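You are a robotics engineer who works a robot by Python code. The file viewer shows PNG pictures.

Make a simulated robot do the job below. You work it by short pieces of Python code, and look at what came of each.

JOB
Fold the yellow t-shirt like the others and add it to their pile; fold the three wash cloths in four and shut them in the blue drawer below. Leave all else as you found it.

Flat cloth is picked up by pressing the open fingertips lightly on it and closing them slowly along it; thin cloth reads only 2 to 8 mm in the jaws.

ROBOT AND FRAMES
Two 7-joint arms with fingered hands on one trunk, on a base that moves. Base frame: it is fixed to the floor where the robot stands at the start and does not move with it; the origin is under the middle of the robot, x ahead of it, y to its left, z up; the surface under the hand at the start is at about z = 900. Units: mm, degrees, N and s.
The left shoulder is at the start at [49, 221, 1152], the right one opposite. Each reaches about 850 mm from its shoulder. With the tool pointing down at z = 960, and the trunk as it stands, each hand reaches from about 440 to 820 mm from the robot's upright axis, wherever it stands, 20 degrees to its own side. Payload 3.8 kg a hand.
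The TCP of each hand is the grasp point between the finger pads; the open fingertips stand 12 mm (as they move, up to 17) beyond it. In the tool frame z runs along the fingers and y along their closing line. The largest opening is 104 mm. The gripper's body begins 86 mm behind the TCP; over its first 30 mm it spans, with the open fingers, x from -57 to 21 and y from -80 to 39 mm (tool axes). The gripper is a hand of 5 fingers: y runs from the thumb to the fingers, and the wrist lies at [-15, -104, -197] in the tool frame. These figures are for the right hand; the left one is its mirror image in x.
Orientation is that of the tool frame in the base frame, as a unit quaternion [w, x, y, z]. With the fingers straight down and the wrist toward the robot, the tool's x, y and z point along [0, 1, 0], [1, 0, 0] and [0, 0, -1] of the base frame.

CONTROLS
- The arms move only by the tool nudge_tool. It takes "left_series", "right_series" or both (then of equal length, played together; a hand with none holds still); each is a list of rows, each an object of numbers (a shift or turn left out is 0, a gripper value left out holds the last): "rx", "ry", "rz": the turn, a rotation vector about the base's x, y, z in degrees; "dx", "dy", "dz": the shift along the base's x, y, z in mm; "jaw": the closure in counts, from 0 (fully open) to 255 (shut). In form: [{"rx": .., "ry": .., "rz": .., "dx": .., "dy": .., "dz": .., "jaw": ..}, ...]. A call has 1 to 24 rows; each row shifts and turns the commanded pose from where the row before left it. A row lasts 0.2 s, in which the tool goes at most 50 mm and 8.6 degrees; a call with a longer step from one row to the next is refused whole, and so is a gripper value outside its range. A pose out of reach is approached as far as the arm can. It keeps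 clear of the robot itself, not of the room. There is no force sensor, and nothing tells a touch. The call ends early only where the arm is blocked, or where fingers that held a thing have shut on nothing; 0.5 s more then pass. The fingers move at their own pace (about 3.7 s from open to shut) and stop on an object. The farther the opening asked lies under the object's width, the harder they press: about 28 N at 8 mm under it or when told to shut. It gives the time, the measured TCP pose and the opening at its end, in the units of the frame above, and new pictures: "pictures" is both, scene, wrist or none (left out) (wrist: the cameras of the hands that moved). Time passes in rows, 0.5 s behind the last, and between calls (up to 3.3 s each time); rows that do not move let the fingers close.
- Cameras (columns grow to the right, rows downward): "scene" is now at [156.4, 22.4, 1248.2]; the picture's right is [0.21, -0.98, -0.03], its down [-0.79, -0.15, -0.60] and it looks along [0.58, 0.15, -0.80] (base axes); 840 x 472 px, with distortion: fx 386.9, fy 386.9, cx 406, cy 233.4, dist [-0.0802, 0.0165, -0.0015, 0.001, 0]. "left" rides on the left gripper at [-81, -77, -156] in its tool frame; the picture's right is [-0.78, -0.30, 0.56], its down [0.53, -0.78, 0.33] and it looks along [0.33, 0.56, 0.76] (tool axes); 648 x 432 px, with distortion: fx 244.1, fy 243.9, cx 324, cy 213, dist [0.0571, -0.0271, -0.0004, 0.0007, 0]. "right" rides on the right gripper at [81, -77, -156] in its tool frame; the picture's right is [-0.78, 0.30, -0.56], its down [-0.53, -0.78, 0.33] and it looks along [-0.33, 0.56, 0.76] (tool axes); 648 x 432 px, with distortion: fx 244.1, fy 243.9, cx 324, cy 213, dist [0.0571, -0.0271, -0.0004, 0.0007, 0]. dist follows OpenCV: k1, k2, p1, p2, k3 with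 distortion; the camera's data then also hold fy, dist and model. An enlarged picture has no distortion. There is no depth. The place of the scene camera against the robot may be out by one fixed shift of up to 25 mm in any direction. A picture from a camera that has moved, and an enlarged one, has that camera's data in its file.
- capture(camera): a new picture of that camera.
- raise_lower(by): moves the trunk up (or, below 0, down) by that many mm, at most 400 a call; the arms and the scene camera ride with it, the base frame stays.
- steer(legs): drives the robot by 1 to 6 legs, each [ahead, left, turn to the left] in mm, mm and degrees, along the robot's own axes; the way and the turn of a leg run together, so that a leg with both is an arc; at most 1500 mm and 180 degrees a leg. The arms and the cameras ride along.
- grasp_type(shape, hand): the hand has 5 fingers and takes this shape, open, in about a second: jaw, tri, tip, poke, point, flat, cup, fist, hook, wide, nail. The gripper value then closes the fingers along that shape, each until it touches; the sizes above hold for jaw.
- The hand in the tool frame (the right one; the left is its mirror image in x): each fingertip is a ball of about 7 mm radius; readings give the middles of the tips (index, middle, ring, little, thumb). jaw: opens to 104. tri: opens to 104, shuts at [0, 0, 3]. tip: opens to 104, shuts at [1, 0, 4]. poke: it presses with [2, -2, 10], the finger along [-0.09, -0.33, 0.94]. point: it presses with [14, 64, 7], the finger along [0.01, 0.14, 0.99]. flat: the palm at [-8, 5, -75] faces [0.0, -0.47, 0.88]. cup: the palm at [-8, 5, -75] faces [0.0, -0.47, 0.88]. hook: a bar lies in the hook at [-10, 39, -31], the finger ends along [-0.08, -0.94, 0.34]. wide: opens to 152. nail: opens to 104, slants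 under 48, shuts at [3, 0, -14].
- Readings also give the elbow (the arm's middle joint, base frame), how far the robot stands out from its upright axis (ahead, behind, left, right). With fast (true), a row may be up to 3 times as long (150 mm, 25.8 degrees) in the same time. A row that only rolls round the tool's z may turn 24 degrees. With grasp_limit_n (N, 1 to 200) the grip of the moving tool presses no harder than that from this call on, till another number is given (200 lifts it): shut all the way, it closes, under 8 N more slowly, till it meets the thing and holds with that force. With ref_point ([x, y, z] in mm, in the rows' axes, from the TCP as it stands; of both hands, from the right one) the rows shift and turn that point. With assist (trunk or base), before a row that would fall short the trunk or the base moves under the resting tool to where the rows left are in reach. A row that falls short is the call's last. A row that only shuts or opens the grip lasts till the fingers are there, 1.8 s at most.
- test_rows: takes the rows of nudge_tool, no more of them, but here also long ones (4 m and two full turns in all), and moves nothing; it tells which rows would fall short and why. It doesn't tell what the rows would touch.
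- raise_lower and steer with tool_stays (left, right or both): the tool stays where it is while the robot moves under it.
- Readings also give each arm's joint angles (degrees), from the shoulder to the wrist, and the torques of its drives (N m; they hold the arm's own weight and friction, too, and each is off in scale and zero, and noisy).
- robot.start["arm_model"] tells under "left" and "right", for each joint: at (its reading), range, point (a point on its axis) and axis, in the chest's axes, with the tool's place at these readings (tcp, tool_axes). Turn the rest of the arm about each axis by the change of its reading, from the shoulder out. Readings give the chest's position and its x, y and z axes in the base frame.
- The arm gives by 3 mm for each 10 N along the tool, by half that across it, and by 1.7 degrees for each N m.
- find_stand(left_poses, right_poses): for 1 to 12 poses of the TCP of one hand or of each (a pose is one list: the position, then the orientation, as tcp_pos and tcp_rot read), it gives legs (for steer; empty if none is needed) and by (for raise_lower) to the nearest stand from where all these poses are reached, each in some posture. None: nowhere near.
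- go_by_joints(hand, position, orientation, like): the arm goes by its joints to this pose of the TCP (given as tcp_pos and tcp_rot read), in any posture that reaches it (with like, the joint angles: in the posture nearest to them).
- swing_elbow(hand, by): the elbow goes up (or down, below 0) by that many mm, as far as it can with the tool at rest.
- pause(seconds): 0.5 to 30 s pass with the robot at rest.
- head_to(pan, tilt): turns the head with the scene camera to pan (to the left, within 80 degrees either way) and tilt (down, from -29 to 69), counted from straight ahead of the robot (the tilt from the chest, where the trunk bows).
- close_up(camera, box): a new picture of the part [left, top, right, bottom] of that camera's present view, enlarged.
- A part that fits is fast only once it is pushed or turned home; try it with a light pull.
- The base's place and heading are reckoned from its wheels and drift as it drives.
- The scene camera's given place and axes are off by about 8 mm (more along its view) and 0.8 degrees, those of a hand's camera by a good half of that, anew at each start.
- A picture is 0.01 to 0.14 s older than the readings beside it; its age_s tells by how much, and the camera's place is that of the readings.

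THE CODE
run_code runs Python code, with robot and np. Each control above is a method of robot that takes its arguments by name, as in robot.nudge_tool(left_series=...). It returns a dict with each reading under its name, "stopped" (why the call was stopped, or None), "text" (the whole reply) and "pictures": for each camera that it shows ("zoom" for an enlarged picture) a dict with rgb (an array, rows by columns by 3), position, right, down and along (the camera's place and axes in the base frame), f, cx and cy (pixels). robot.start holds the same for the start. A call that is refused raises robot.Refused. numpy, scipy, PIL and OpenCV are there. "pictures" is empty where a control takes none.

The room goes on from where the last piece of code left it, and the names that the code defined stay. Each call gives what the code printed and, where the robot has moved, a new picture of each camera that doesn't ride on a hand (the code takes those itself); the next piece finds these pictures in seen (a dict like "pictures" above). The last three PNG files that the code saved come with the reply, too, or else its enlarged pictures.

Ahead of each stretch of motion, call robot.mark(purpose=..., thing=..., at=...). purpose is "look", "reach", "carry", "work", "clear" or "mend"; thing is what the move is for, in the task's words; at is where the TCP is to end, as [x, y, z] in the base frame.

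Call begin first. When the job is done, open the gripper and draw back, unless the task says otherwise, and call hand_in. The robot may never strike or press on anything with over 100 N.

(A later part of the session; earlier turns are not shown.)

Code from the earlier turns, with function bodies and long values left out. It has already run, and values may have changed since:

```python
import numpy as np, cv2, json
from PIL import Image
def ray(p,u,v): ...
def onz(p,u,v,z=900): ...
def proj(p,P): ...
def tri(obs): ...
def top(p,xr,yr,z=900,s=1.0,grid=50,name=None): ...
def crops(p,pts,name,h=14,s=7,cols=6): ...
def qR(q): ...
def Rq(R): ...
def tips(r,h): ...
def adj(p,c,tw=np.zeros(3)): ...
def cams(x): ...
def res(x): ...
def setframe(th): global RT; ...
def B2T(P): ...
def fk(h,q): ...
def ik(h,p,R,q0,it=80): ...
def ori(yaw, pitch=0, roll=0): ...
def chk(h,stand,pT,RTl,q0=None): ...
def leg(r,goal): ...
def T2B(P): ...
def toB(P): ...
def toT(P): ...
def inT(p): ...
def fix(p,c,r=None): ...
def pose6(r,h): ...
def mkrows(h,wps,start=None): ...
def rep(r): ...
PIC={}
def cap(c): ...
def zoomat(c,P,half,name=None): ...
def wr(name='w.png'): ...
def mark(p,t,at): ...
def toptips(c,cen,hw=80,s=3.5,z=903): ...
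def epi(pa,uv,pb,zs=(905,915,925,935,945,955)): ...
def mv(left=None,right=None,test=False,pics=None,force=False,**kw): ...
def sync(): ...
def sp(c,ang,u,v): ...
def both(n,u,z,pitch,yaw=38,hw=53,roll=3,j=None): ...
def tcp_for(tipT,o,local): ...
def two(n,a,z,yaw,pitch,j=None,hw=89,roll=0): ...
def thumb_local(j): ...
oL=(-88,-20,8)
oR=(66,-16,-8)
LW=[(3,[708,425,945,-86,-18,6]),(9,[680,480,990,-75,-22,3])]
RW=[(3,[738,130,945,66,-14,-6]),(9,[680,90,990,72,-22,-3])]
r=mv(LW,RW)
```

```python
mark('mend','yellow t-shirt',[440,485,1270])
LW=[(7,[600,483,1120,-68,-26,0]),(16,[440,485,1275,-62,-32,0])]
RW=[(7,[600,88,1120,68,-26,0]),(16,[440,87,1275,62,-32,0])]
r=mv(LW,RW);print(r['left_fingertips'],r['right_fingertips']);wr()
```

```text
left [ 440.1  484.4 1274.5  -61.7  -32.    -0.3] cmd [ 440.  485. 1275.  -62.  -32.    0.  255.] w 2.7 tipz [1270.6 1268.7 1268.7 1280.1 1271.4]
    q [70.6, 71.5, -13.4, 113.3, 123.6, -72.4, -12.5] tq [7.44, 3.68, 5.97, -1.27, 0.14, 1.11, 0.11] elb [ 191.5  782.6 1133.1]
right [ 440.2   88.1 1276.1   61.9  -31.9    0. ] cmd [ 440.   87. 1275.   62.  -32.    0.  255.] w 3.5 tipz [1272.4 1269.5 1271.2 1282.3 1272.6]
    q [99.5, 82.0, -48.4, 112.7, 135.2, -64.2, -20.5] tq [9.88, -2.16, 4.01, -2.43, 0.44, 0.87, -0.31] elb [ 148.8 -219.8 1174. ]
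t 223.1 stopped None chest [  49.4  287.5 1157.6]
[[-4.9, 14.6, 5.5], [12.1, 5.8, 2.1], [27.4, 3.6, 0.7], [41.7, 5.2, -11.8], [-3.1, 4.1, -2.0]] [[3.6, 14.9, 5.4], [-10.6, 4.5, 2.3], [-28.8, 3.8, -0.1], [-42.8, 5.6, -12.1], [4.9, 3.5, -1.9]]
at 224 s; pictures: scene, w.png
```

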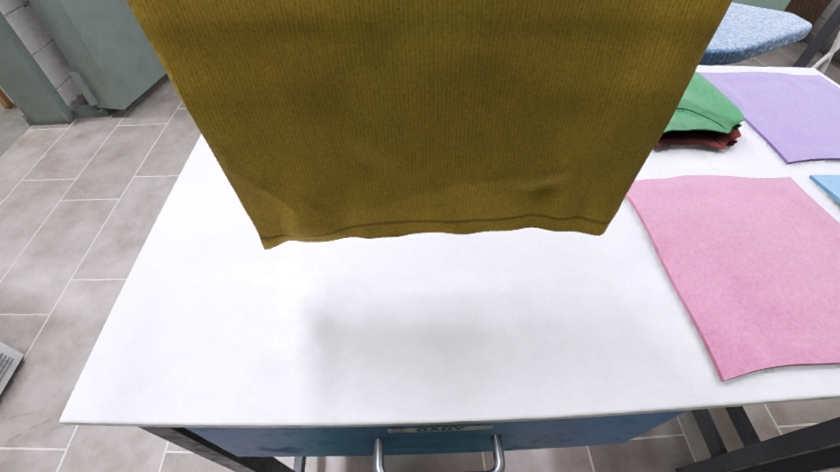

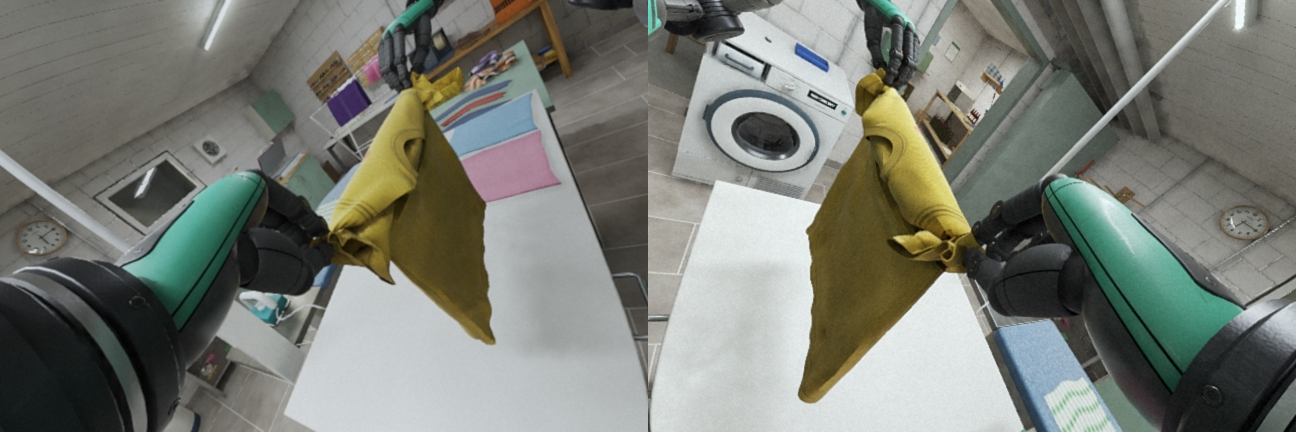

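```python
S=cap('scene')
print(tri([(S,265,248),(PIC['left'],493,343),(PIC['right'],806-648,229)]),tri([(S,601,235),(PIC['right'],808-648,401),(PIC['left'],486,203)]))
cb=288
W=[two(7,345,1262,66,-28,hw=199),two(10,375,1215,65,-28,hw=199),two(16,545,1075,62,-24,hw=199),two(21,665,985,62,-18,hw=199),two(24,705,940,62,-14,hw=199)]
LW,RW=[w[0] for w in W],[w[1] for w in W]
mv(LW,RW,test=True)
```

```text
(array([425.3, 396.2, 975. ]), [7.0, 3.0, 5.0]) (array([429.9, 108.6, 984.2]), [8.9, 5.5, 5.5])
step 42 mm 1.6 deg; every row is in reach
at 224 s; pictures: scene
```

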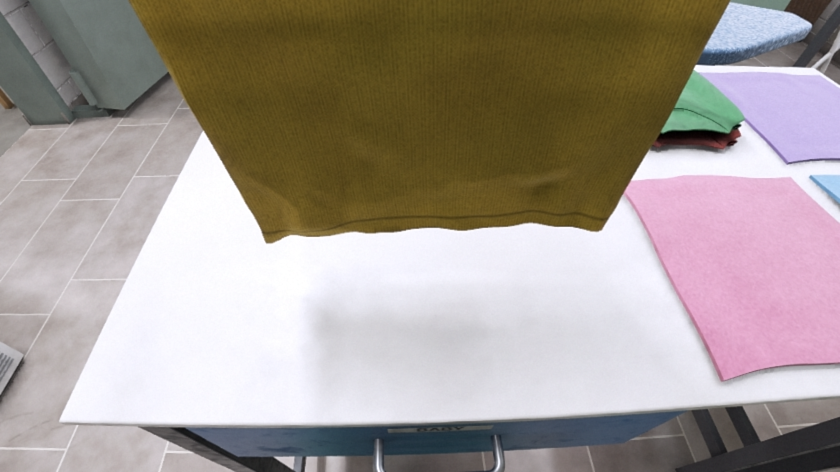

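```python
cb=318
W=[two(7,335,1232,66,-28,hw=199),two(10,352,1185,65,-28,hw=199),two(16,510,1065,62,-24,hw=199),two(21,640,980,62,-18,hw=199),two(24,680,938,62,-14,hw=199)]
LW,RW=[w[0] for w in W],[w[1] for w in W]
mark('mend','yellow t-shirt',LW[-1][1])
r=mv(LW,RW);print(r['left_fingertips'],r['right_fingertips'])
wr();top(cap('scene'),(280,900),(0,600),z=908,name='t0.png',s=1.4);
```

```text
left [679.2 516.4 937.9 -62.2 -14.   -0.2] cmd [680. 517. 938. -62. -14.   0. 255.] w 2.7 tipz [929.1 930.2 931.  943.5 934.1]
    q [60.1, 33.1, -23.0, 64.5, 83.0, -79.5, -55.1] tq [15.03, 5.18, 6.01, 5.81, 0.51, 0.72, 0.12] elb [ 305.3  657.4 1021. ]
right [679.9 120.5 939.   62.  -13.8   0.2] cmd [680. 119. 938.  62. -14.   0. 255.] w 2.4 tipz [930.3 930.7 932.7 944.9 934.3]
    q [84.1, 44.8, -75.6, 69.3, 116.7, -53.8, -51.3] tq [22.34, -0.69, 5.27, 1.72, 0.39, 0.46, -0.26] elb [ 310.5 -119.4 1105.9]
t 229.6 stopped None chest [  49.3  287.5 1157.7]
[[-4.9, 14.6, 5.5], [12.1, 5.8, 2.1], [27.4, 3.6, 0.7], [41.7, 5.2, -11.8], [-2.6, 4.6, -2.1]] [[7.4, 15.1, 5.5], [-11.7, 4.1, 2.3], [-27.9, 3.0, -0.1], [-42.0, 5.2, -12.1], [5.1, 4.1, -1.3]]
at 230 s; pictures: scene, w.png, t0.png
```

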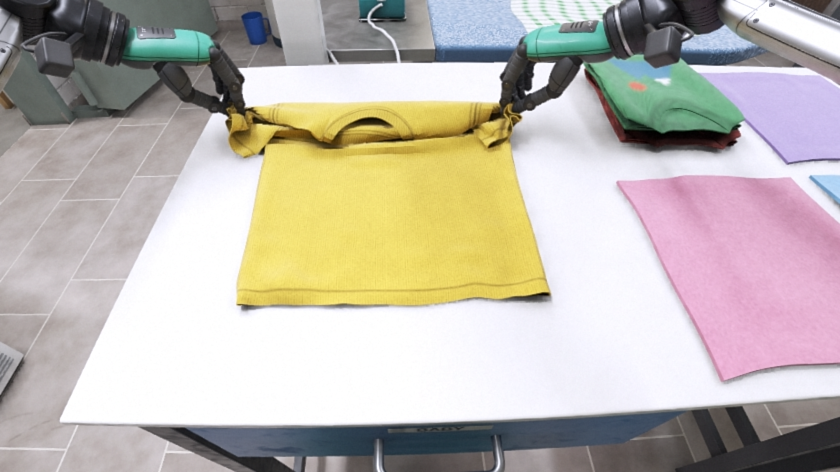

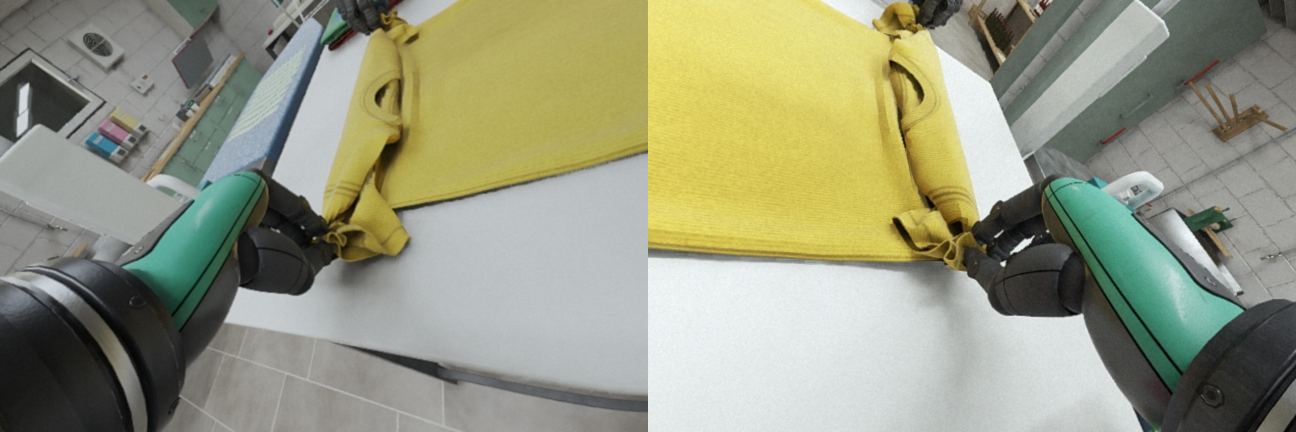

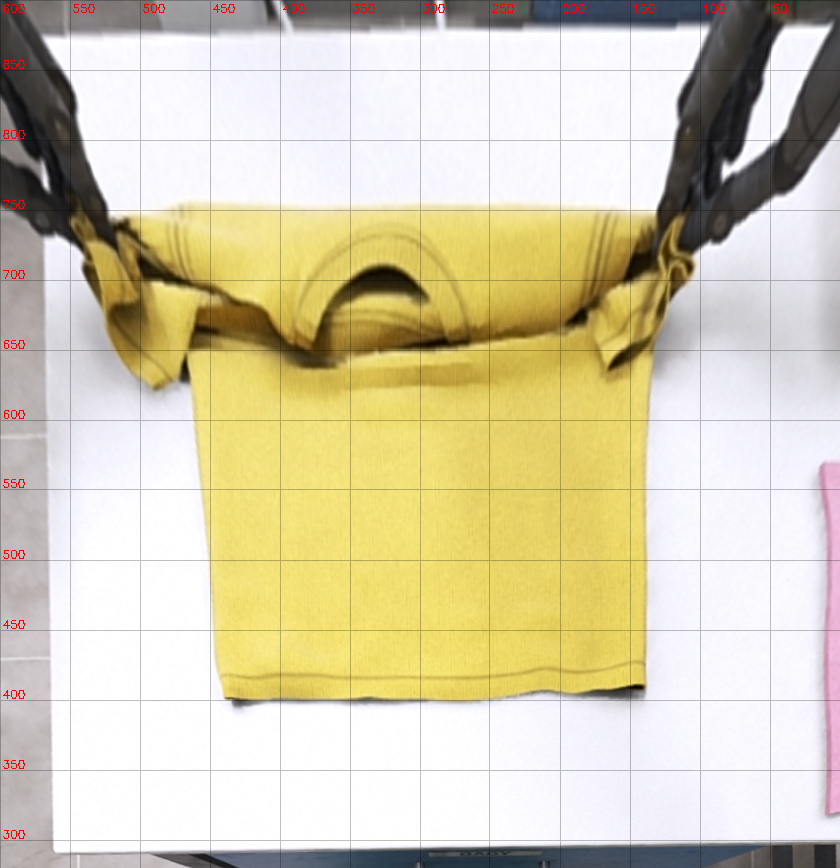

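```python
W=[two(4,680,940,62,-14,j=190,hw=201),two(7,680,975,60,-14,j=150,hw=203),two(15,610,1010,40,-15,j=140,hw=120)]
LW,RW=[w[0] for w in W],[w[1] for w in W]
r=mv(LW,RW)
ZB=zoomat('left',[680,420,915],130,'a.png');ZA=zoomat('right',[680,200,920],130,'b.png');ZC=zoomat('scene',[680,320,915],170,'c.png')
```

```text
left [ 610.4  437.7 1010.   -40.   -15.    -0.1] cmd [ 610.  438. 1010.  -40.  -15.    0.  140.] w 44.8 tipz [1006.1 1007.1 1009.9 1023.6  991.8]
    q [49.9, 41.1, -23.8, 107.1, 63.5, -72.4, -3.4] tq [13.28, 2.7, 6.6, 4.03, 0.24, 1.04, 0.06] elb [ 262.9  691.4 1001. ]
right [ 610.1  199.2 1011.7   39.8  -15.    -0.1] cmd [ 610.  198. 1010.   40.  -15.    0.  140.] w 46.2 tipz [1009.  1008.6 1011.9 1025.1  994.6]
    q [99.3, 54.1, -88.1, 107.4, 76.2, -42.7, 19.9] tq [18.63, -2.61, 6.13, 0.07, 0.12, 0.74, -0.32] elb [ 281.9 -153.2 1159. ]
t 234.1 stopped None chest [  49.1  287.5 1157.5]
at 234 s; pictures: scene, a.png, b.png, c.png
```

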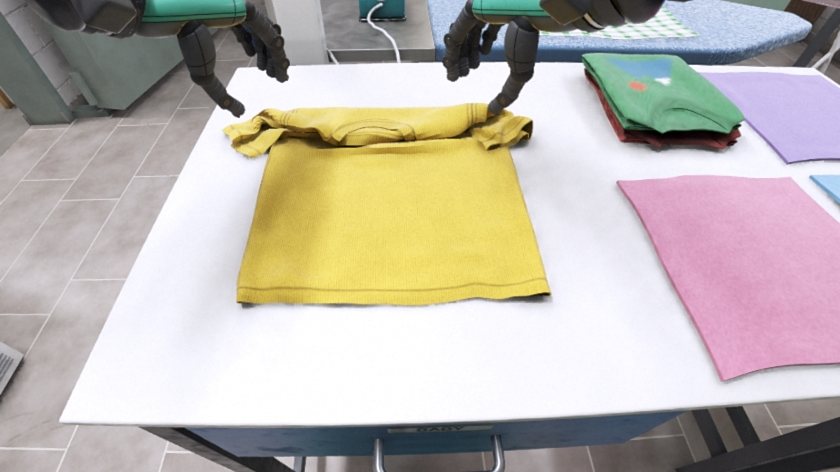

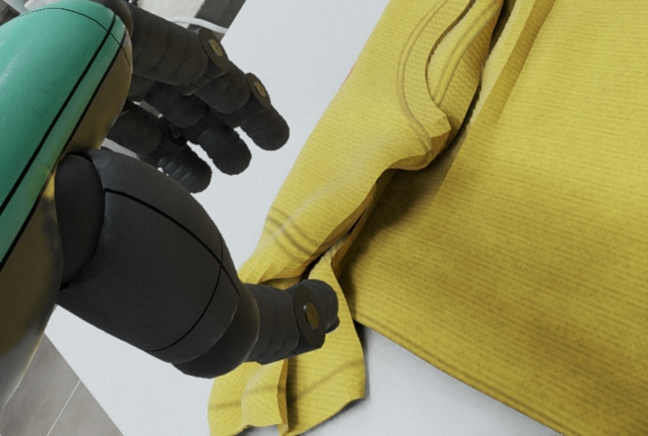

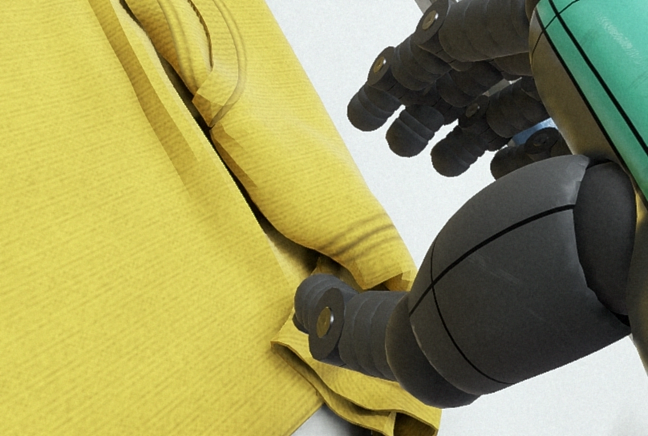

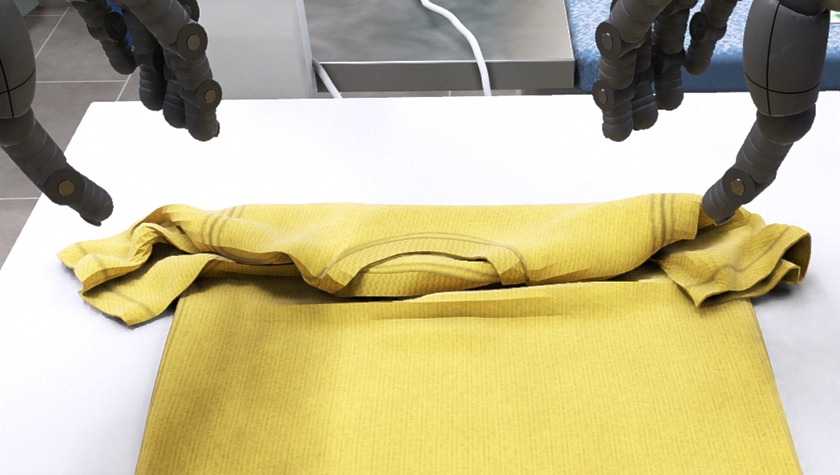

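```python
def scan(pa,uv,pb,zs=(905,915,925,935)):
    print(uv,[(z,onz(pa,*uv,z)[:2].round().tolist(),proj(pb,onz(pa,*uv,z)).round().tolist()) for z in zs])
for uv in [(208,247),(238,208),(290,262),(337,296),(250,275)]: scan(ZC,uv,ZB)
for uv in [(655,253),(660,196),(600,275),(527,285),(600,283)]: scan(ZC,uv,ZA)
top(cap('scene'),(560,800),(60,580),z=920,name='t0.png',s=2.2,grid=20);
```

```text
(208, 247) [(905, [696.0, 452.0], [286.0, 275.0]), (915, [681.0, 447.0], [298.0, 269.0]), (925, [666.0, 442.0], [311.0, 262.0]), (935, [652.0, 436.0], [326.0, 255.0])]
(238, 208) [(905, [738.0, 442.0], [250.0, 231.0]), (915, [722.0, 437.0], [260.0, 225.0]), (925, [706.0, 432.0], [271.0, 218.0]), (935, [690.0, 427.0], [284.0, 211.0])]
(290, 262) [(905, [680.0, 401.0], [355.0, 198.0]), (915, [666.0, 397.0], [368.0, 190.0]), (925, [651.0, 394.0], [383.0, 182.0]), (935, [637.0, 390.0], [399.0, 173.0])]
(337, 296) [(905, [647.0, 370.0], [433.0, 161.0]), (915, [634.0, 367.0], [448.0, 152.0]), (925, [621.0, 364.0], [466.0, 143.0]), (935, [607.0, 362.0], [486.0, 132.0])]
(250, 275) [(905, [668.0, 423.0], [352.0, 242.0]), (915, [654.0, 418.0], [366.0, 235.0]), (925, [640.0, 414.0], [381.0, 228.0]), (935, [626.0, 409.0], [399.0, 219.0])]
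(655, 253) [(905, [686.0, 185.0], [330.0, 257.0]), (915, [671.0, 188.0], [320.0, 256.0]), (925, [657.0, 191.0], [308.0, 256.0]), (935, [642.0, 194.0], [295.0, 256.0])]
(660, 196) [(905, [748.0, 174.0], [409.0, 229.0]), (915, [731.0, 178.0], [402.0, 229.0]), (925, [715.0, 181.0], [394.0, 228.0]), (935, [698.0, 184.0], [385.0, 227.0])]
(600, 275) [(905, [665.0, 219.0], [266.0, 208.0]), (915, [651.0, 221.0], [254.0, 207.0]), (925, [637.0, 223.0], [240.0, 205.0]), (935, [623.0, 225.0], [225.0, 203.0])]
(527, 285) [(905, [656.0, 262.0], [212.0, 135.0]), (915, [642.0, 262.0], [198.0, 132.0]), (925, [629.0, 263.0], [183.0, 128.0]), (935, [615.0, 264.0], [166.0, 124.0])]
(600, 283) [(905, [657.0, 220.0], [254.0, 213.0]), (915, [643.0, 222.0], [241.0, 212.0]), (925, [630.0, 224.0], [227.0, 210.0]), (935, [616.0, 225.0], [210.0, 208.0])]
at 234 s; pictures: t0.png
```

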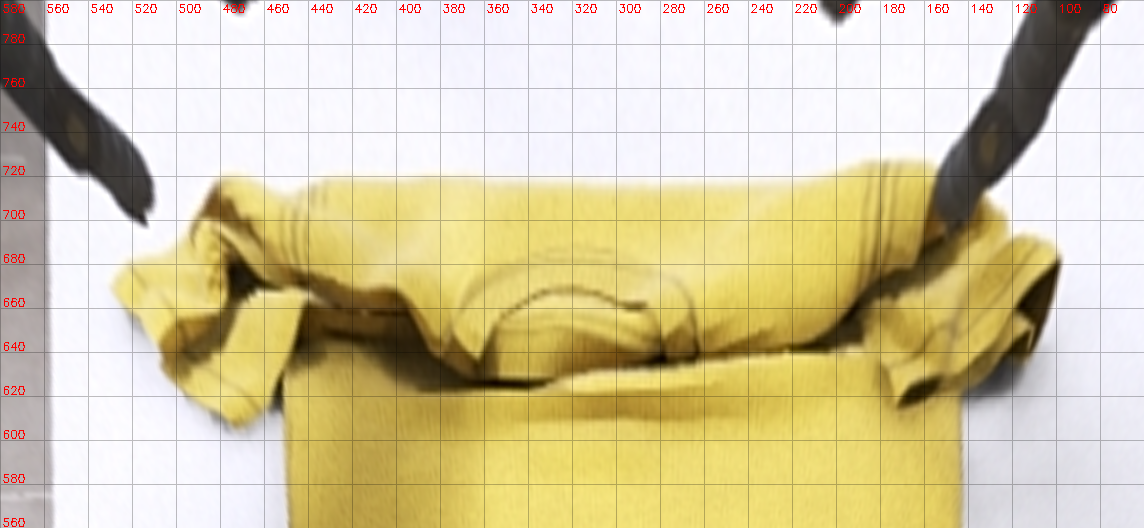

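```python
oL=(-22,-30,0);oR=(22,-30,0);tl=thumb_local(175)
mark('mend','yellow t-shirt',[685,400,932])
LW=[(7,tcp_for((625,418,955),oL,tl)+[175]),(10,tcp_for((634,414,920),oL,tl)),(15,tcp_for((672,408,920),oL,tl))]
RW=[(7,tcp_for((622,192,955),oR,tl)+[175]),(10,tcp_for((632,195,921),oR,tl)),(15,tcp_for((672,200,920),oR,tl))]
r=mv(LW,RW)
zoomat('left',[675,405,925],90,'a.png');zoomat('right',[675,200,925],90,'b.png');zoomat('scene',[680,320,915],170,'c.png');
```

```text
left [689.1 400.9 934.4 -22.1 -30.    0.3] cmd [689.3 401.  934.3 -22.  -30.    0.  175. ] w 34.0 tipz [935.1 935.8 939.  950.6 913.2]
    q [39.5, 29.4, -28.6, 100.8, 28.2, -47.6, 14.0] tq [12.83, 1.64, 5.96, 6.41, -0.22, 1.25, 0.12] elb [249.2 638.8 944.1]
right [689.7 208.7 934.8  22.1 -29.9  -0.1] cmd [689.3 207.  934.3  22.  -30.    0.  175. ] w 33.2 tipz [935.5 936.8 939.8 951.5 913.8]
    q [81.5, 45.7, -85.6, 99.5, 20.8, -35.4, 64.8] tq [19.15, -1.51, 6.11, 2.5, -0.29, 0.43, -0.24] elb [ 304.3 -122.8 1091.1]
t 237.5 stopped None chest [  49.4  287.5 1157.2]
at 238 s; pictures: scene, a.png, b.png, c.png
```

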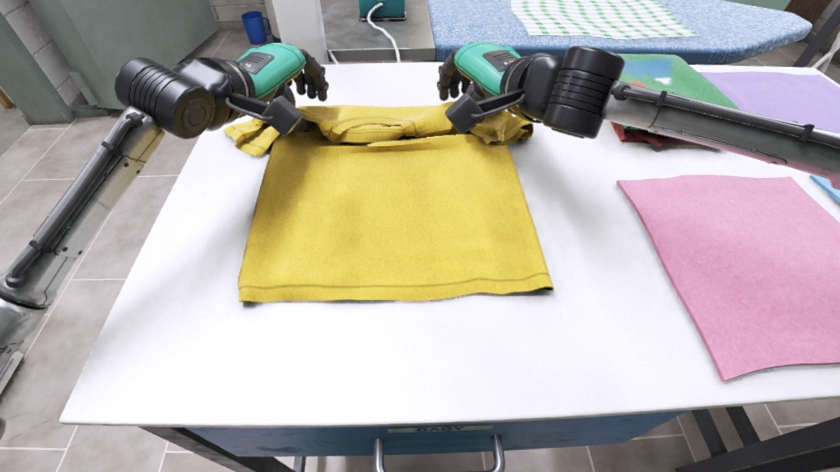

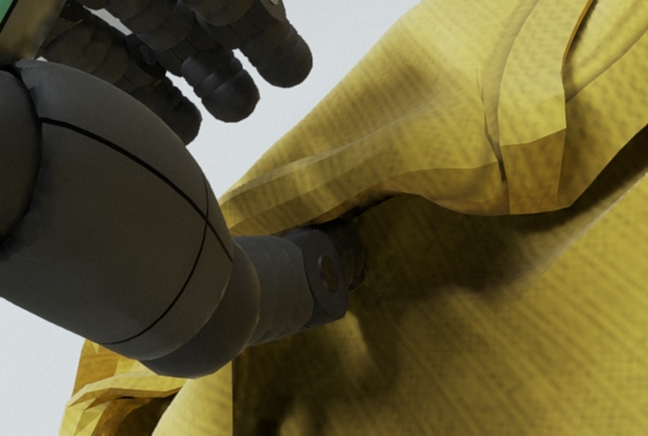

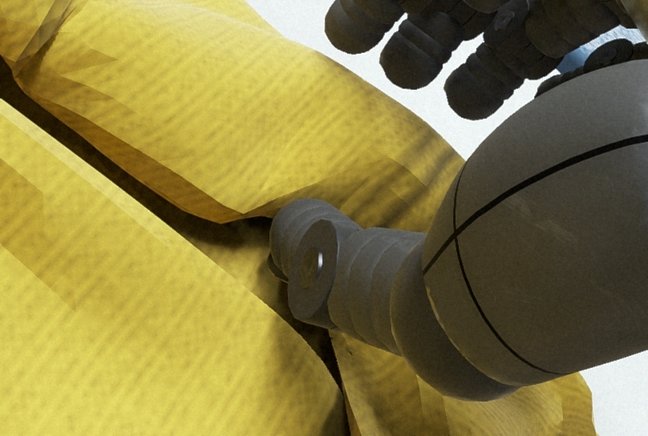

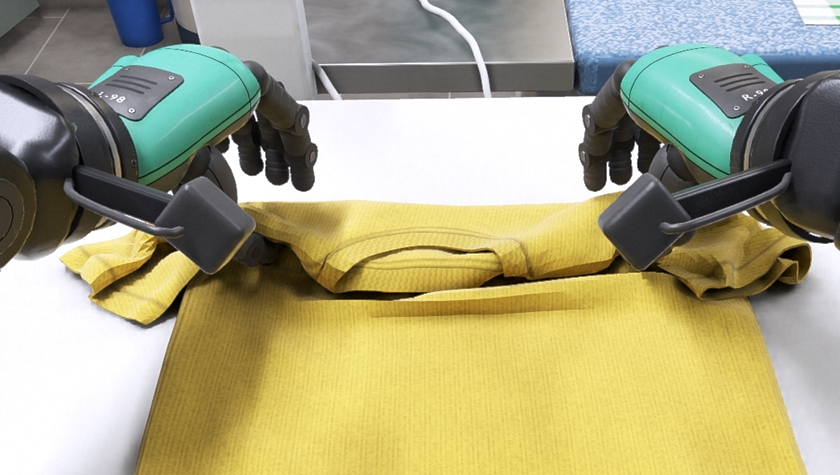

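```python
LW=[(4,[683,404,927,None,None,None,222]),(5,[682,404,926,None,None,None,255]),(8,[])]
RW=[(4,[683,204,925,None,None,None,222]),(5,[682,204,923,None,None,None,255]),(8,[])]
r=mv(LW,RW,quiet=True);print(r['left_fingertips'],r['right_fingertips'],r['left_gripper_width'],r['right_gripper_width'])
LW=[(4,[690,406,965,-26,-26,0]),(9,[745,410,985,-32,-24,0])]
RW=[(4,[690,202,965,26,-26,0]),(9,[745,194,985,32,-24,0])]
r=mv(LW,RW);print(r['left_fingertips'],r['right_fingertips']);wr()
```

```text
[[-7.6, 6.2, 4.8], [13.2, 0.4, 3.9], [27.8, 0.5, -0.1], [41.9, 2.1, -11.5], [-0.4, -5.6, 3.6]] [[6.2, 4.4, 4.1], [-11.8, 3.7, 5.1], [-26.3, 0.0, -0.7], [-42.8, 1.7, -12.4], [0.5, -11.8, 3.1]] 0.0 0.0
left [744.1 409.8 984.6 -32.1 -24.2   0.2] cmd [745. 410. 985. -32. -24.   0. 255.] w 0.0 tipz [975.5 974.2 978.  989.1 972.9]
    q [59.1, 26.4, -31.1, 79.7, 52.8, -53.9, -8.3] tq [15.5, 2.72, 6.43, 6.06, -0.08, 1.21, 0.04] elb [ 315.2  624.  1005.1]
right [745.7 195.3 985.6  32.  -24.1  -0.3] cmd [745. 194. 985.  32. -24.   0. 255.] w 0.0 tipz [976.6 974.4 979.4 990.8 970.5]
    q [99.7, 38.9, -97.9, 78.8, 75.9, -23.9, 19.1] tq [22.36, -1.15, 5.96, 0.16, -0.07, 0.77, -0.28] elb [ 332.6  -94.6 1157. ]
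t 242.7 stopped None chest [  49.1  287.6 1157.8]
[[-7.6, 6.6, 5.2], [13.2, 0.4, 3.9], [27.8, 0.5, -0.1], [41.9, 2.1, -11.5], [-0.8, -5.0, 2.9]] [[6.2, 4.4, 4.1], [-11.8, 1.3, 5.3], [-26.3, 0.0, -0.7], [-42.8, 1.7, -12.4], [1.4, -10.6, 4.1]]
at 243 s; pictures: scene, w.png
```

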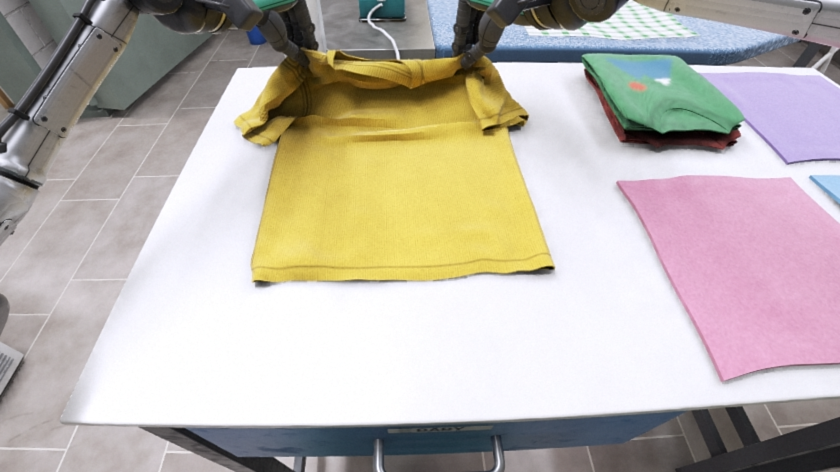

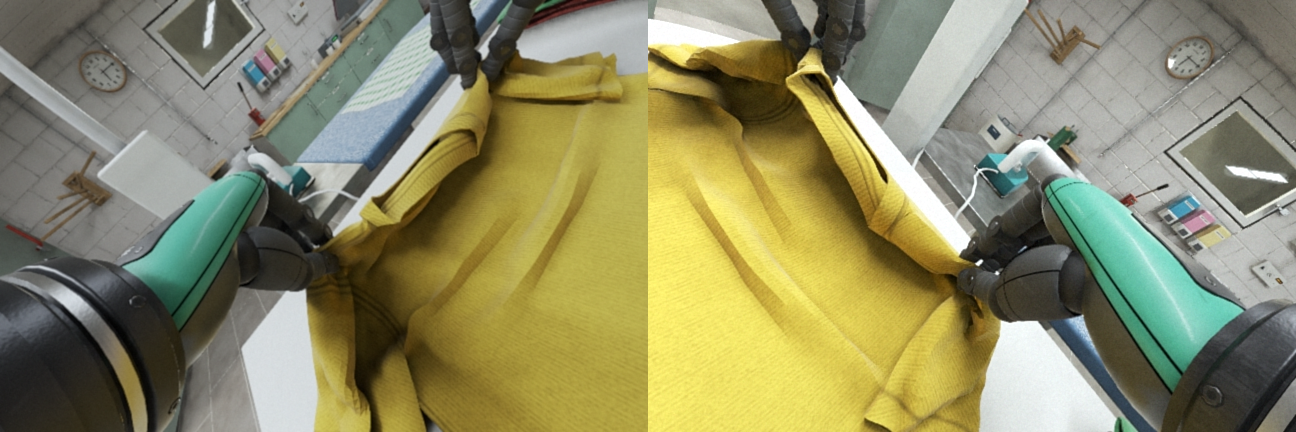

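```python
LW=[(5,[800,412,945,-30,-26,0]),(8,[815,412,925,-28,-28,0]),(11,[825,410,926,-28,-32,0,205]),(16,[858,402,930,-25,-38,0,175]),(19,[850,405,975,-25,-36,0]),(24,[720,440,1010,-35,-25,0,150])]
RW=[(5,[800,191,945,30,-26,0]),(8,[815,191,925,28,-28,0]),(11,[825,193,926,28,-32,0,205]),(16,[858,202,930,25,-38,0,175]),(19,[850,198,975,25,-36,0]),(24,[720,160,1010,35,-25,0,150])]
if mv(LW,RW,test=True):
    r=mv(LW,RW)
    ZB=zoomat('left',[780,430,915],150,'a.png');ZA=zoomat('right',[780,170,920],150,'b.png');ZC=zoomat('scene',[770,300,915],170,'c.png')
```

```text
step 40 mm 4.2 deg; every row is in reach
left [ 719.8  440.4 1009.2  -35.   -24.9    0.2] cmd [ 720.  440. 1010.  -35.  -25.    0.  150.] w 42.1 tipz [1009.8 1009.9 1014.5 1025.2  987.5]
    q [57.5, 32.8, -28.0, 85.9, 60.7, -57.0, -11.8] tq [15.71, 1.95, 6.32, 5.24, 0.32, 1.12, 0.02] elb [ 300.   654.5 1008. ]
right [ 720.1  160.2 1010.6   35.1  -25.1   -0.1] cmd [ 720.  160. 1010.   35.  -25.    0.  150.] w 41.3 tipz [1011.  1011.7 1015.9 1027.4  988.1]
    q [105.4, 47.5, -101.7, 86.0, 89.4, -22.4, 6.8] tq [20.73, -2.73, 6.27, -0.94, 0.21, 0.88, -0.34] elb [ 305.9 -129.8 1175. ]
t 248.6 stopped None chest [  49.7  287.5 1156.9]
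at 249 s; pictures: scene, a.png, b.png, c.png
```

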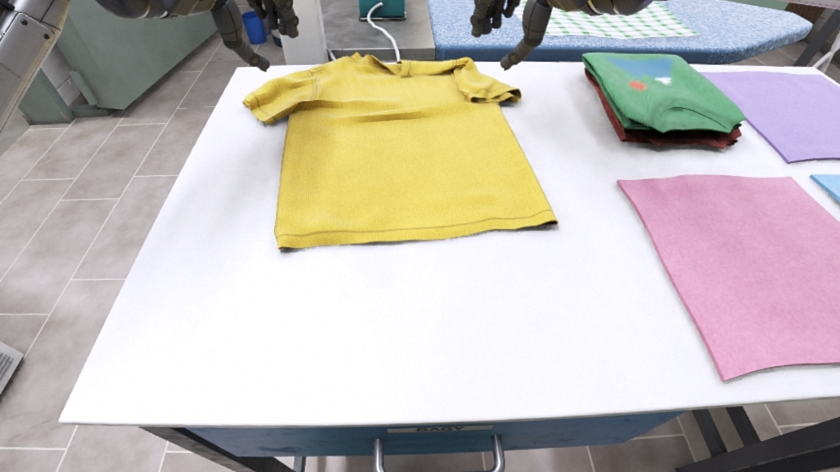

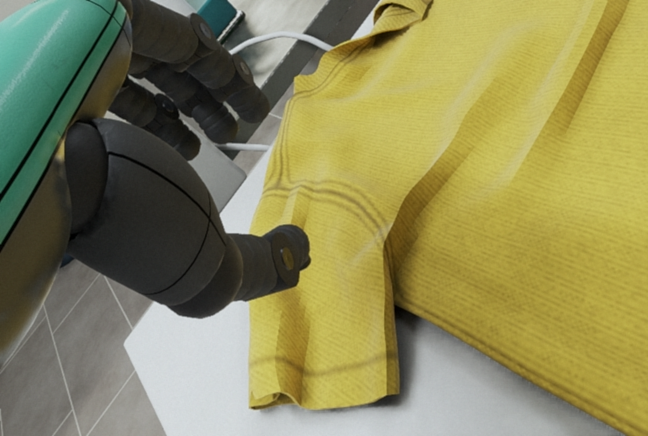

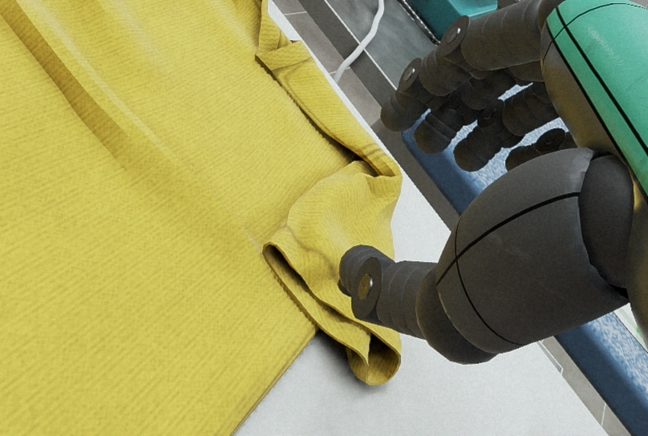

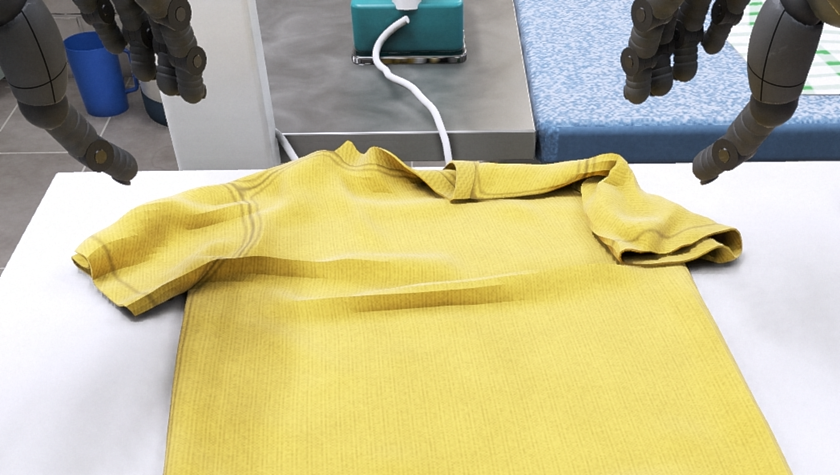

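```python
S=cap('scene');hl=onz(S,279,248,905);hr=onz(S,557,223,905);print(hl,hr,np.linalg.norm(hl-hr))
d=(hl-hr)[:2];d/=np.linalg.norm(d);f=np.array([d[1],-d[0]]);ang=np.degrees(np.arctan2(f[1],f[0]));print(ang)
pl=hl[:2]+f*28-d*38;pr=hr[:2]+f*28+d*38;D=np.linalg.norm(pl-pr);print(pl,pr,D)
mark('mend','yellow t-shirt',[393,415,912])
LW=[(10,list(pl)+[950,ang-70,0,0,180]),(14,list(pl)+[911.5]),(15,[]),(24,[393,289+D/2+9,911.5,-70])]
RW=[(10,list(pr)+[950,ang+70,0,0,180]),(14,list(pr)+[912.5]),(15,[]),(24,[393,289-D/2-9,912.5,70])]
r=mv(LW,RW)
top(cap('scene'),(280,900),(0,600),z=905,name='t0.png',s=1.4);wr()
```

```text
[470.8 412.2 905. ] [501.9 107.2 905. ] 306.5790287082936
5.817260923501511
[502.5 377.2] [525.9 147.8] 230.57902870829358
left [393.4 412.4 913.3 -69.8  -0.2  -0.1] cmd [393.  413.3 911.5 -70.    0.    0.  180. ] w 25.4 tipz [902.6 903.  906.3 917.9 903.2]
    q [28.3, 62.0, -25.8, 136.6, 79.2, -70.9, -14.9] tq [6.32, 5.77, 5.09, 2.26, 0.07, -0.14, 0.04] elb [ 167.1  760.2 1024.1]
right [392.9 166.2 914.1  70.   -0.1   0. ] cmd [393.  164.7 912.5  70.    0.    0.  180. ] w 24.0 tipz [904.  903.1 907.5 919.1 904.9]
    q [99.3, 75.3, -100.6, 136.5, 90.9, -47.0, -11.8] tq [9.13, -1.92, 3.0, 1.66, 0.21, 0.13, -0.21] elb [ 188.9 -209.3 1152. ]
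t 253.9 stopped None chest [  48.6  287.6 1159.1]
at 254 s; pictures: scene, t0.png, w.png
```

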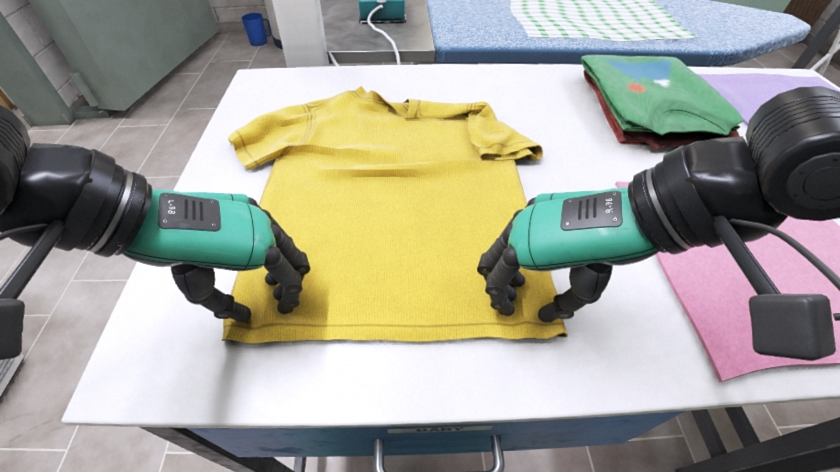

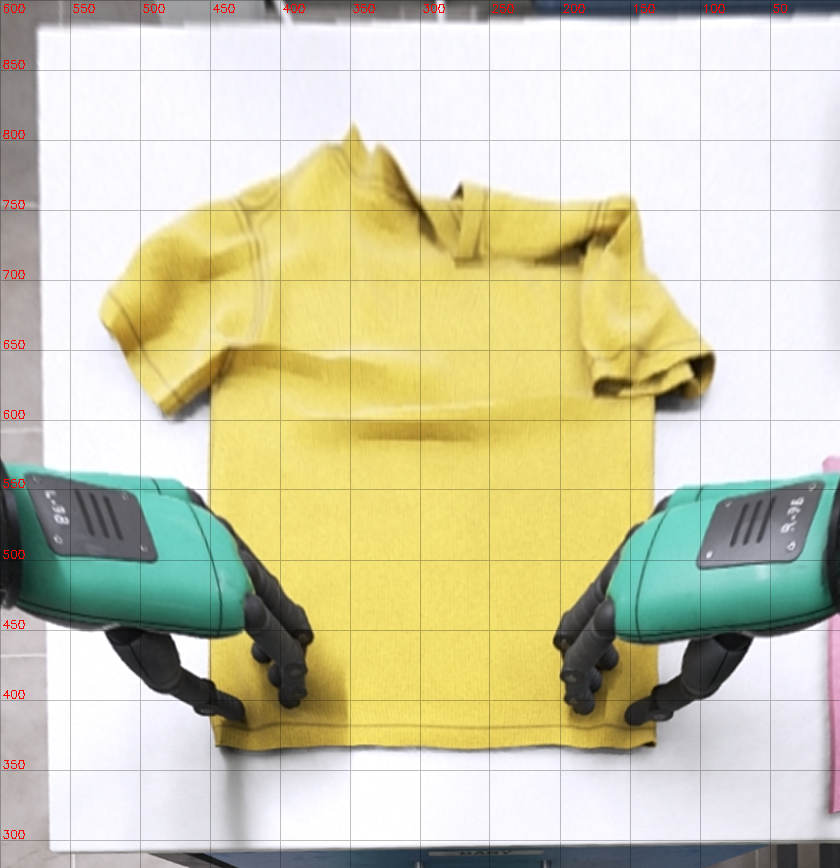

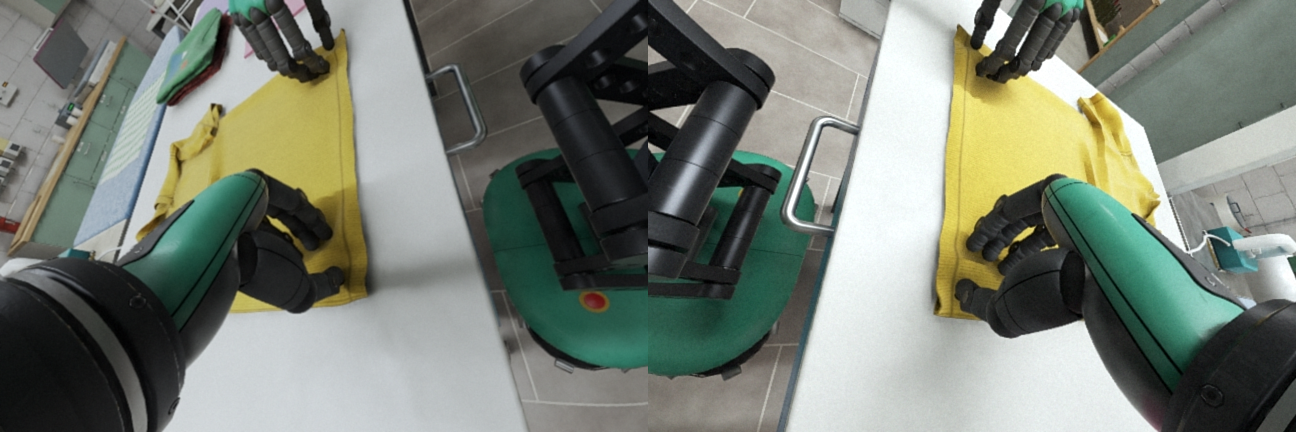

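```python
o=(45,-30,0);tl=thumb_local(140)
mark('mend','yellow t-shirt',tcp_for((805,238,913),o,tl))
LW=[(3,[393,410,950,-72,0,0]),(7,[392,380,965,-80,0,0]),(15,[390,165,945,-90,0,0]),(18,[390,157,911.5,-90,0,0])]
RW=[(3,[400,160,955,69,0,0]),(11,tcp_for((640,200,965),(50,-24,0),tl)+[140]),(15,tcp_for((688,235,935),o,tl)),(18,tcp_for((694,238,913.5),o,tl))]
r=mv(LW,RW,quiet=True)
zoomat('right',[720,238,915],100,'b.png')
r=mv(right=[(11,tcp_for((805,238,913),o,tl))])
zoomat('right',[780,238,915],140,'a.png');Image.fromarray(toptips('left',(400,160))).save('c.png')
```

```text
left [389.8 156.4 913.9 -89.9  -0.1  -0.1] cmd [390.  157.  911.5 -90.    0.    0.  180. ] w 30.0 tipz [902.5 903.5 907.1 918.4 903.9]
    q [58.0, 13.4, -60.5, 110.4, 63.2, -80.4, -10.2] tq [10.27, -2.36, 5.93, 3.86, 0.15, 0.68, -0.02] elb [321.7 550.1 978. ]
right [726.2 256.5 932.   45.  -30.   -0.1] cmd [822.6 255.6 930.8  45.  -30.    0.  140. ] w 45.4 tipz [936.2 936.1 940.6 951.9 906.8]
    q [88.9, 35.0, -93.6, 75.6, 100.2, -13.3, -16.2] tq [23.53, -1.7, 5.6, 1.53, 0.2, 1.0, -0.23] elb [ 340.3  -77.7 1112.1]
t 259.5 stopped stopped in row 3 (left hand): the held thing left the tool; the commanded pose is now the measured one chest [  49.1  287.5 1157.8]
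t: 259.5
left_tcp_pos: [420.0, 2.6, 913.9]
left_tcp_rot: [0.001, 0.983, -0.186, -0.001]
left_gripper_width: 30.0
left_shape: jaw
left_fingertips: [[-6.4, 23.1, 4.5], [10.5, 22.7, 3.4], [27.7, 23.0, -0.2], [43.0, 25.1, -11.5], [-1.1, -23.5, 2.9]]
left_joint angles: [58.0, 13.4, -60.5, 110.4, 63.2, -80.4, -10.2]
left_joint torques: [10.27, -2.36, 5.93, 3.86, 0.15, 0.68, -0.02]
left_elbow: [500.9, 393.9, 978.0]
right_tcp_pos: [769.7, -27.5, 932.0]
right_tcp_rot: [0.143, 0.53, 0.808, 0.216]
right_gripper_width: 45.4
right_shape: jaw
right_fingertips: [[5.8, 29.9, 4.3], [-10.5, 30.1, 4.6], [-27.5, 31.2, 0.1], [-43.1, 33.0, -11.9], [0.4, -31.2, 3.0]]
right_joint angles: [88.9, 35.0, -93.6, 75.6, 100.2, -13.3, -16.2]
right_joint torques: [23.53, -1.7, 5.6, 1.53, 0.2, 1.0, -0.23]
right_elbow: [288.1, -197.0, 1112.1]
right joints allow a turn about the tool's z of: [0.0, 0.0]
trunk travel left (down, up): [-230.0, 226.0]
robot x, y, heading: [141.8, 255.8, -21.7]
stands out: [740.0, 360.0, 360.0, 430.0]
chest position: [151.1, 249.5, 1157.8]
chest axes: [[0.921, -0.3655, -0.1348], [0.3689, 0.9295, 0.0], [0.1253, -0.0497, 0.9909]]
head pan, tilt: [-0.1, 42.0]
stopped in row 3 (left hand): the held thing left the tool; the commanded pose is now the measured one
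RESYNC right
at 259 s; pictures: scene, b.png, a.png, c.png
```

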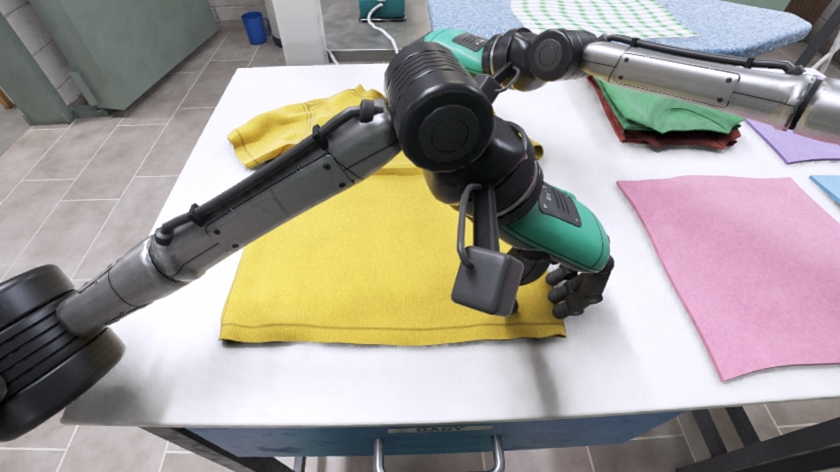

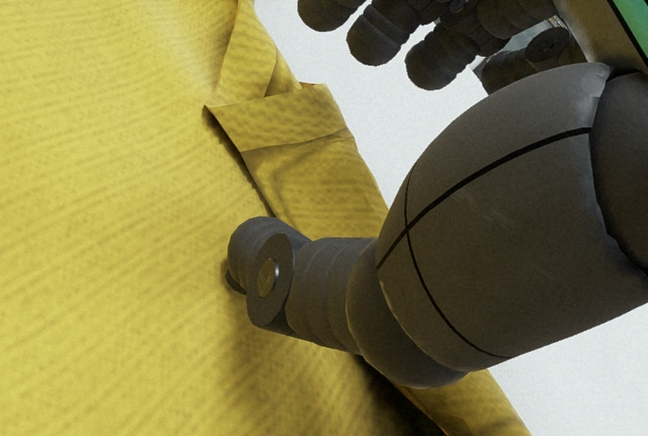

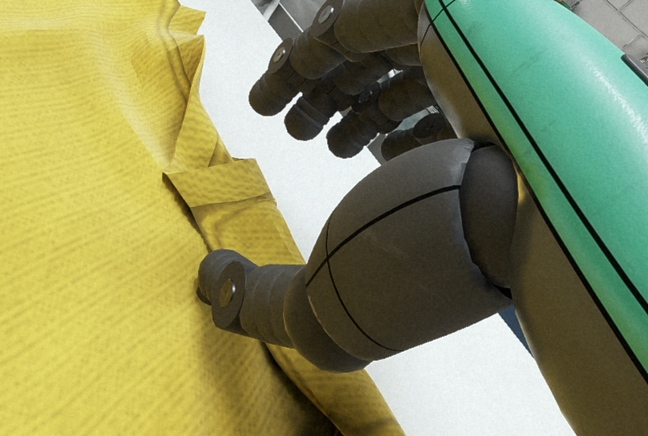

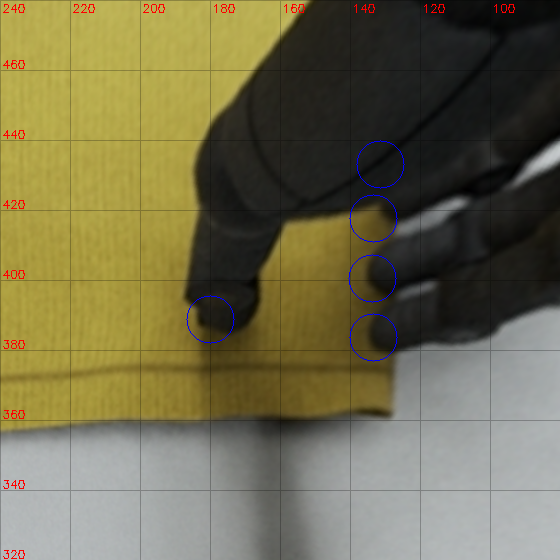

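```python
sync()
r=mv([(1,[390,157,911.5,-90,0,0])],[(1,tcp_for((707,238,916),o,tl)),(7,tcp_for((765,240,916),o,tl)),(12,tcp_for((808,240,914),o,tl))])
zoomat('right',[780,238,915],140,'a.png');wr()
```

```text
left [389.8 156.5 913.7 -90.1  -0.2  -0.1] cmd [390.  157.  911.5 -90.    0.    0.  180. ] w 29.2 tipz [902.8 903.4 907.  918.3 903.7]
    q [57.9, 13.4, -60.5, 110.5, 63.3, -80.3, -10.3] tq [9.82, -2.13, 4.23, 2.94, -0.07, 0.16, 0.09] elb [321.2 551.  977.9]
right [823.5 257.5 932.5  44.9 -29.7   0.1] cmd [825.6 257.6 931.8  45.  -30.    0.  140. ] w 45.4 tipz [936.6 936.4 940.8 952.1 907.4]
    q [85.7, 0.6, -61.7, 11.0, 120.8, -38.2, -70.2] tq [27.31, -1.97, 0.86, 4.92, 0.64, 0.42, -0.25] elb [ 376.8   88.4 1105.1]
t 262.4 stopped None chest [  48.7  287.5 1157.5]
at 262 s; pictures: scene, a.png, w.png
```

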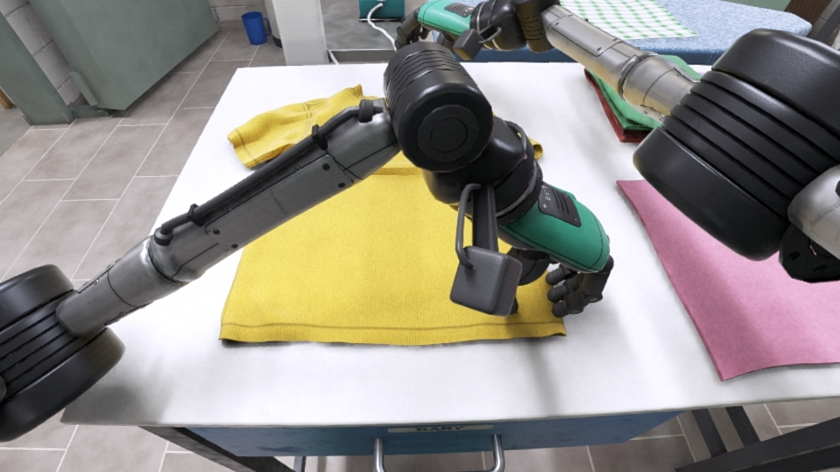

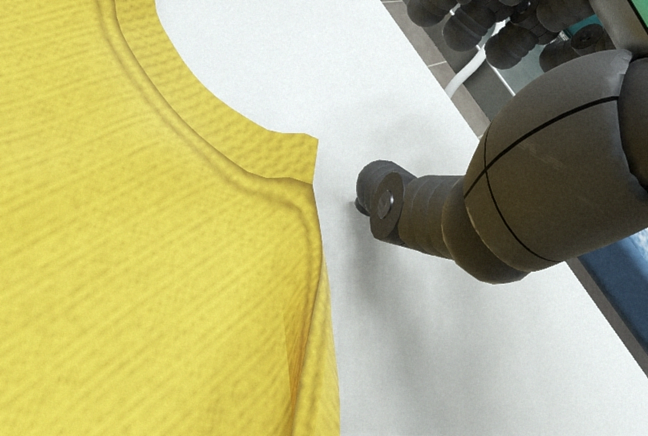

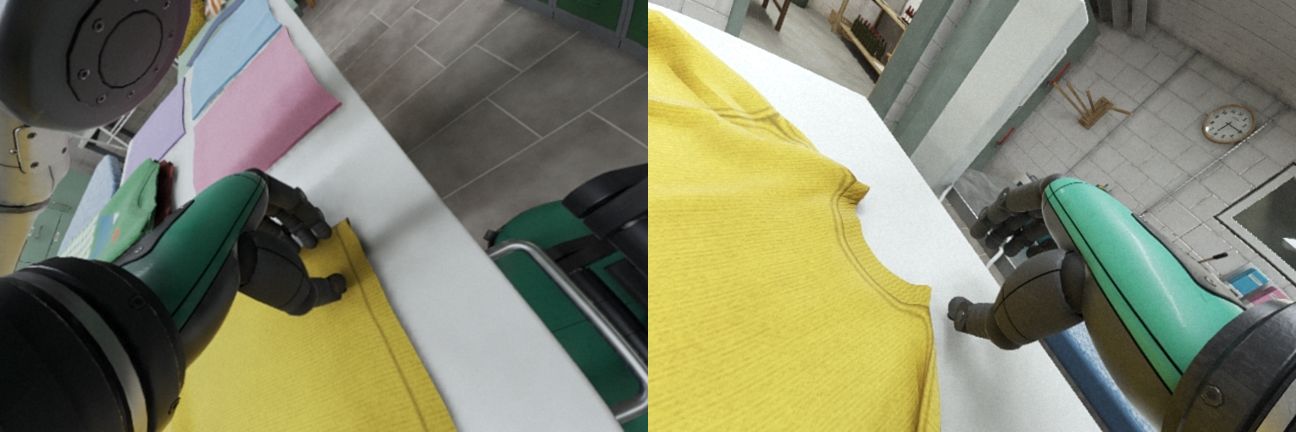

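```python
mark('mend','yellow t-shirt',[645,110,920])
r=mv(right=[(3,[805,240,975,47,-28,0]),(13,[660,95,985,70,-14,0,150])])
ZA=zoomat('right',[660,140,915],130,'a.png');ZC=zoomat('scene',[660,130,915],70,'c.png');top(cap('right'),(560,820),(20,280),z=912,name='t0.png',s=3,grid=20);
```

```text
step 28 mm 3.7 deg; right hand would fall short: row 2, 3, 4, 5, 6, 7, 8, 9, 10, 11, 12 (row 2: joint 4 at its end (1 is at the shoulder); short by 21.0 mm and 1.0 degrees; another posture of the arm reaches the last pose; with assist the robot looks for a place from which the rows are in reach)
Traceback (most recent call last):
  File "code86", line 3, in <module>
    r=mv(right=[(3,[805,240,975,47,-28,0]),(13,[660,95,985,70,-14,0,150])])
  File "code40", line 14, in mv
    if not ok and not force: raise RuntimeError('not run: rows fall short')
                             ^^^^^^^^^^^^^^^^^^^^^^^^^^^^^^^^^^^^^^^^^^^^^^
RuntimeError: not run: rows fall short
at 262 s; pictures: scene
```

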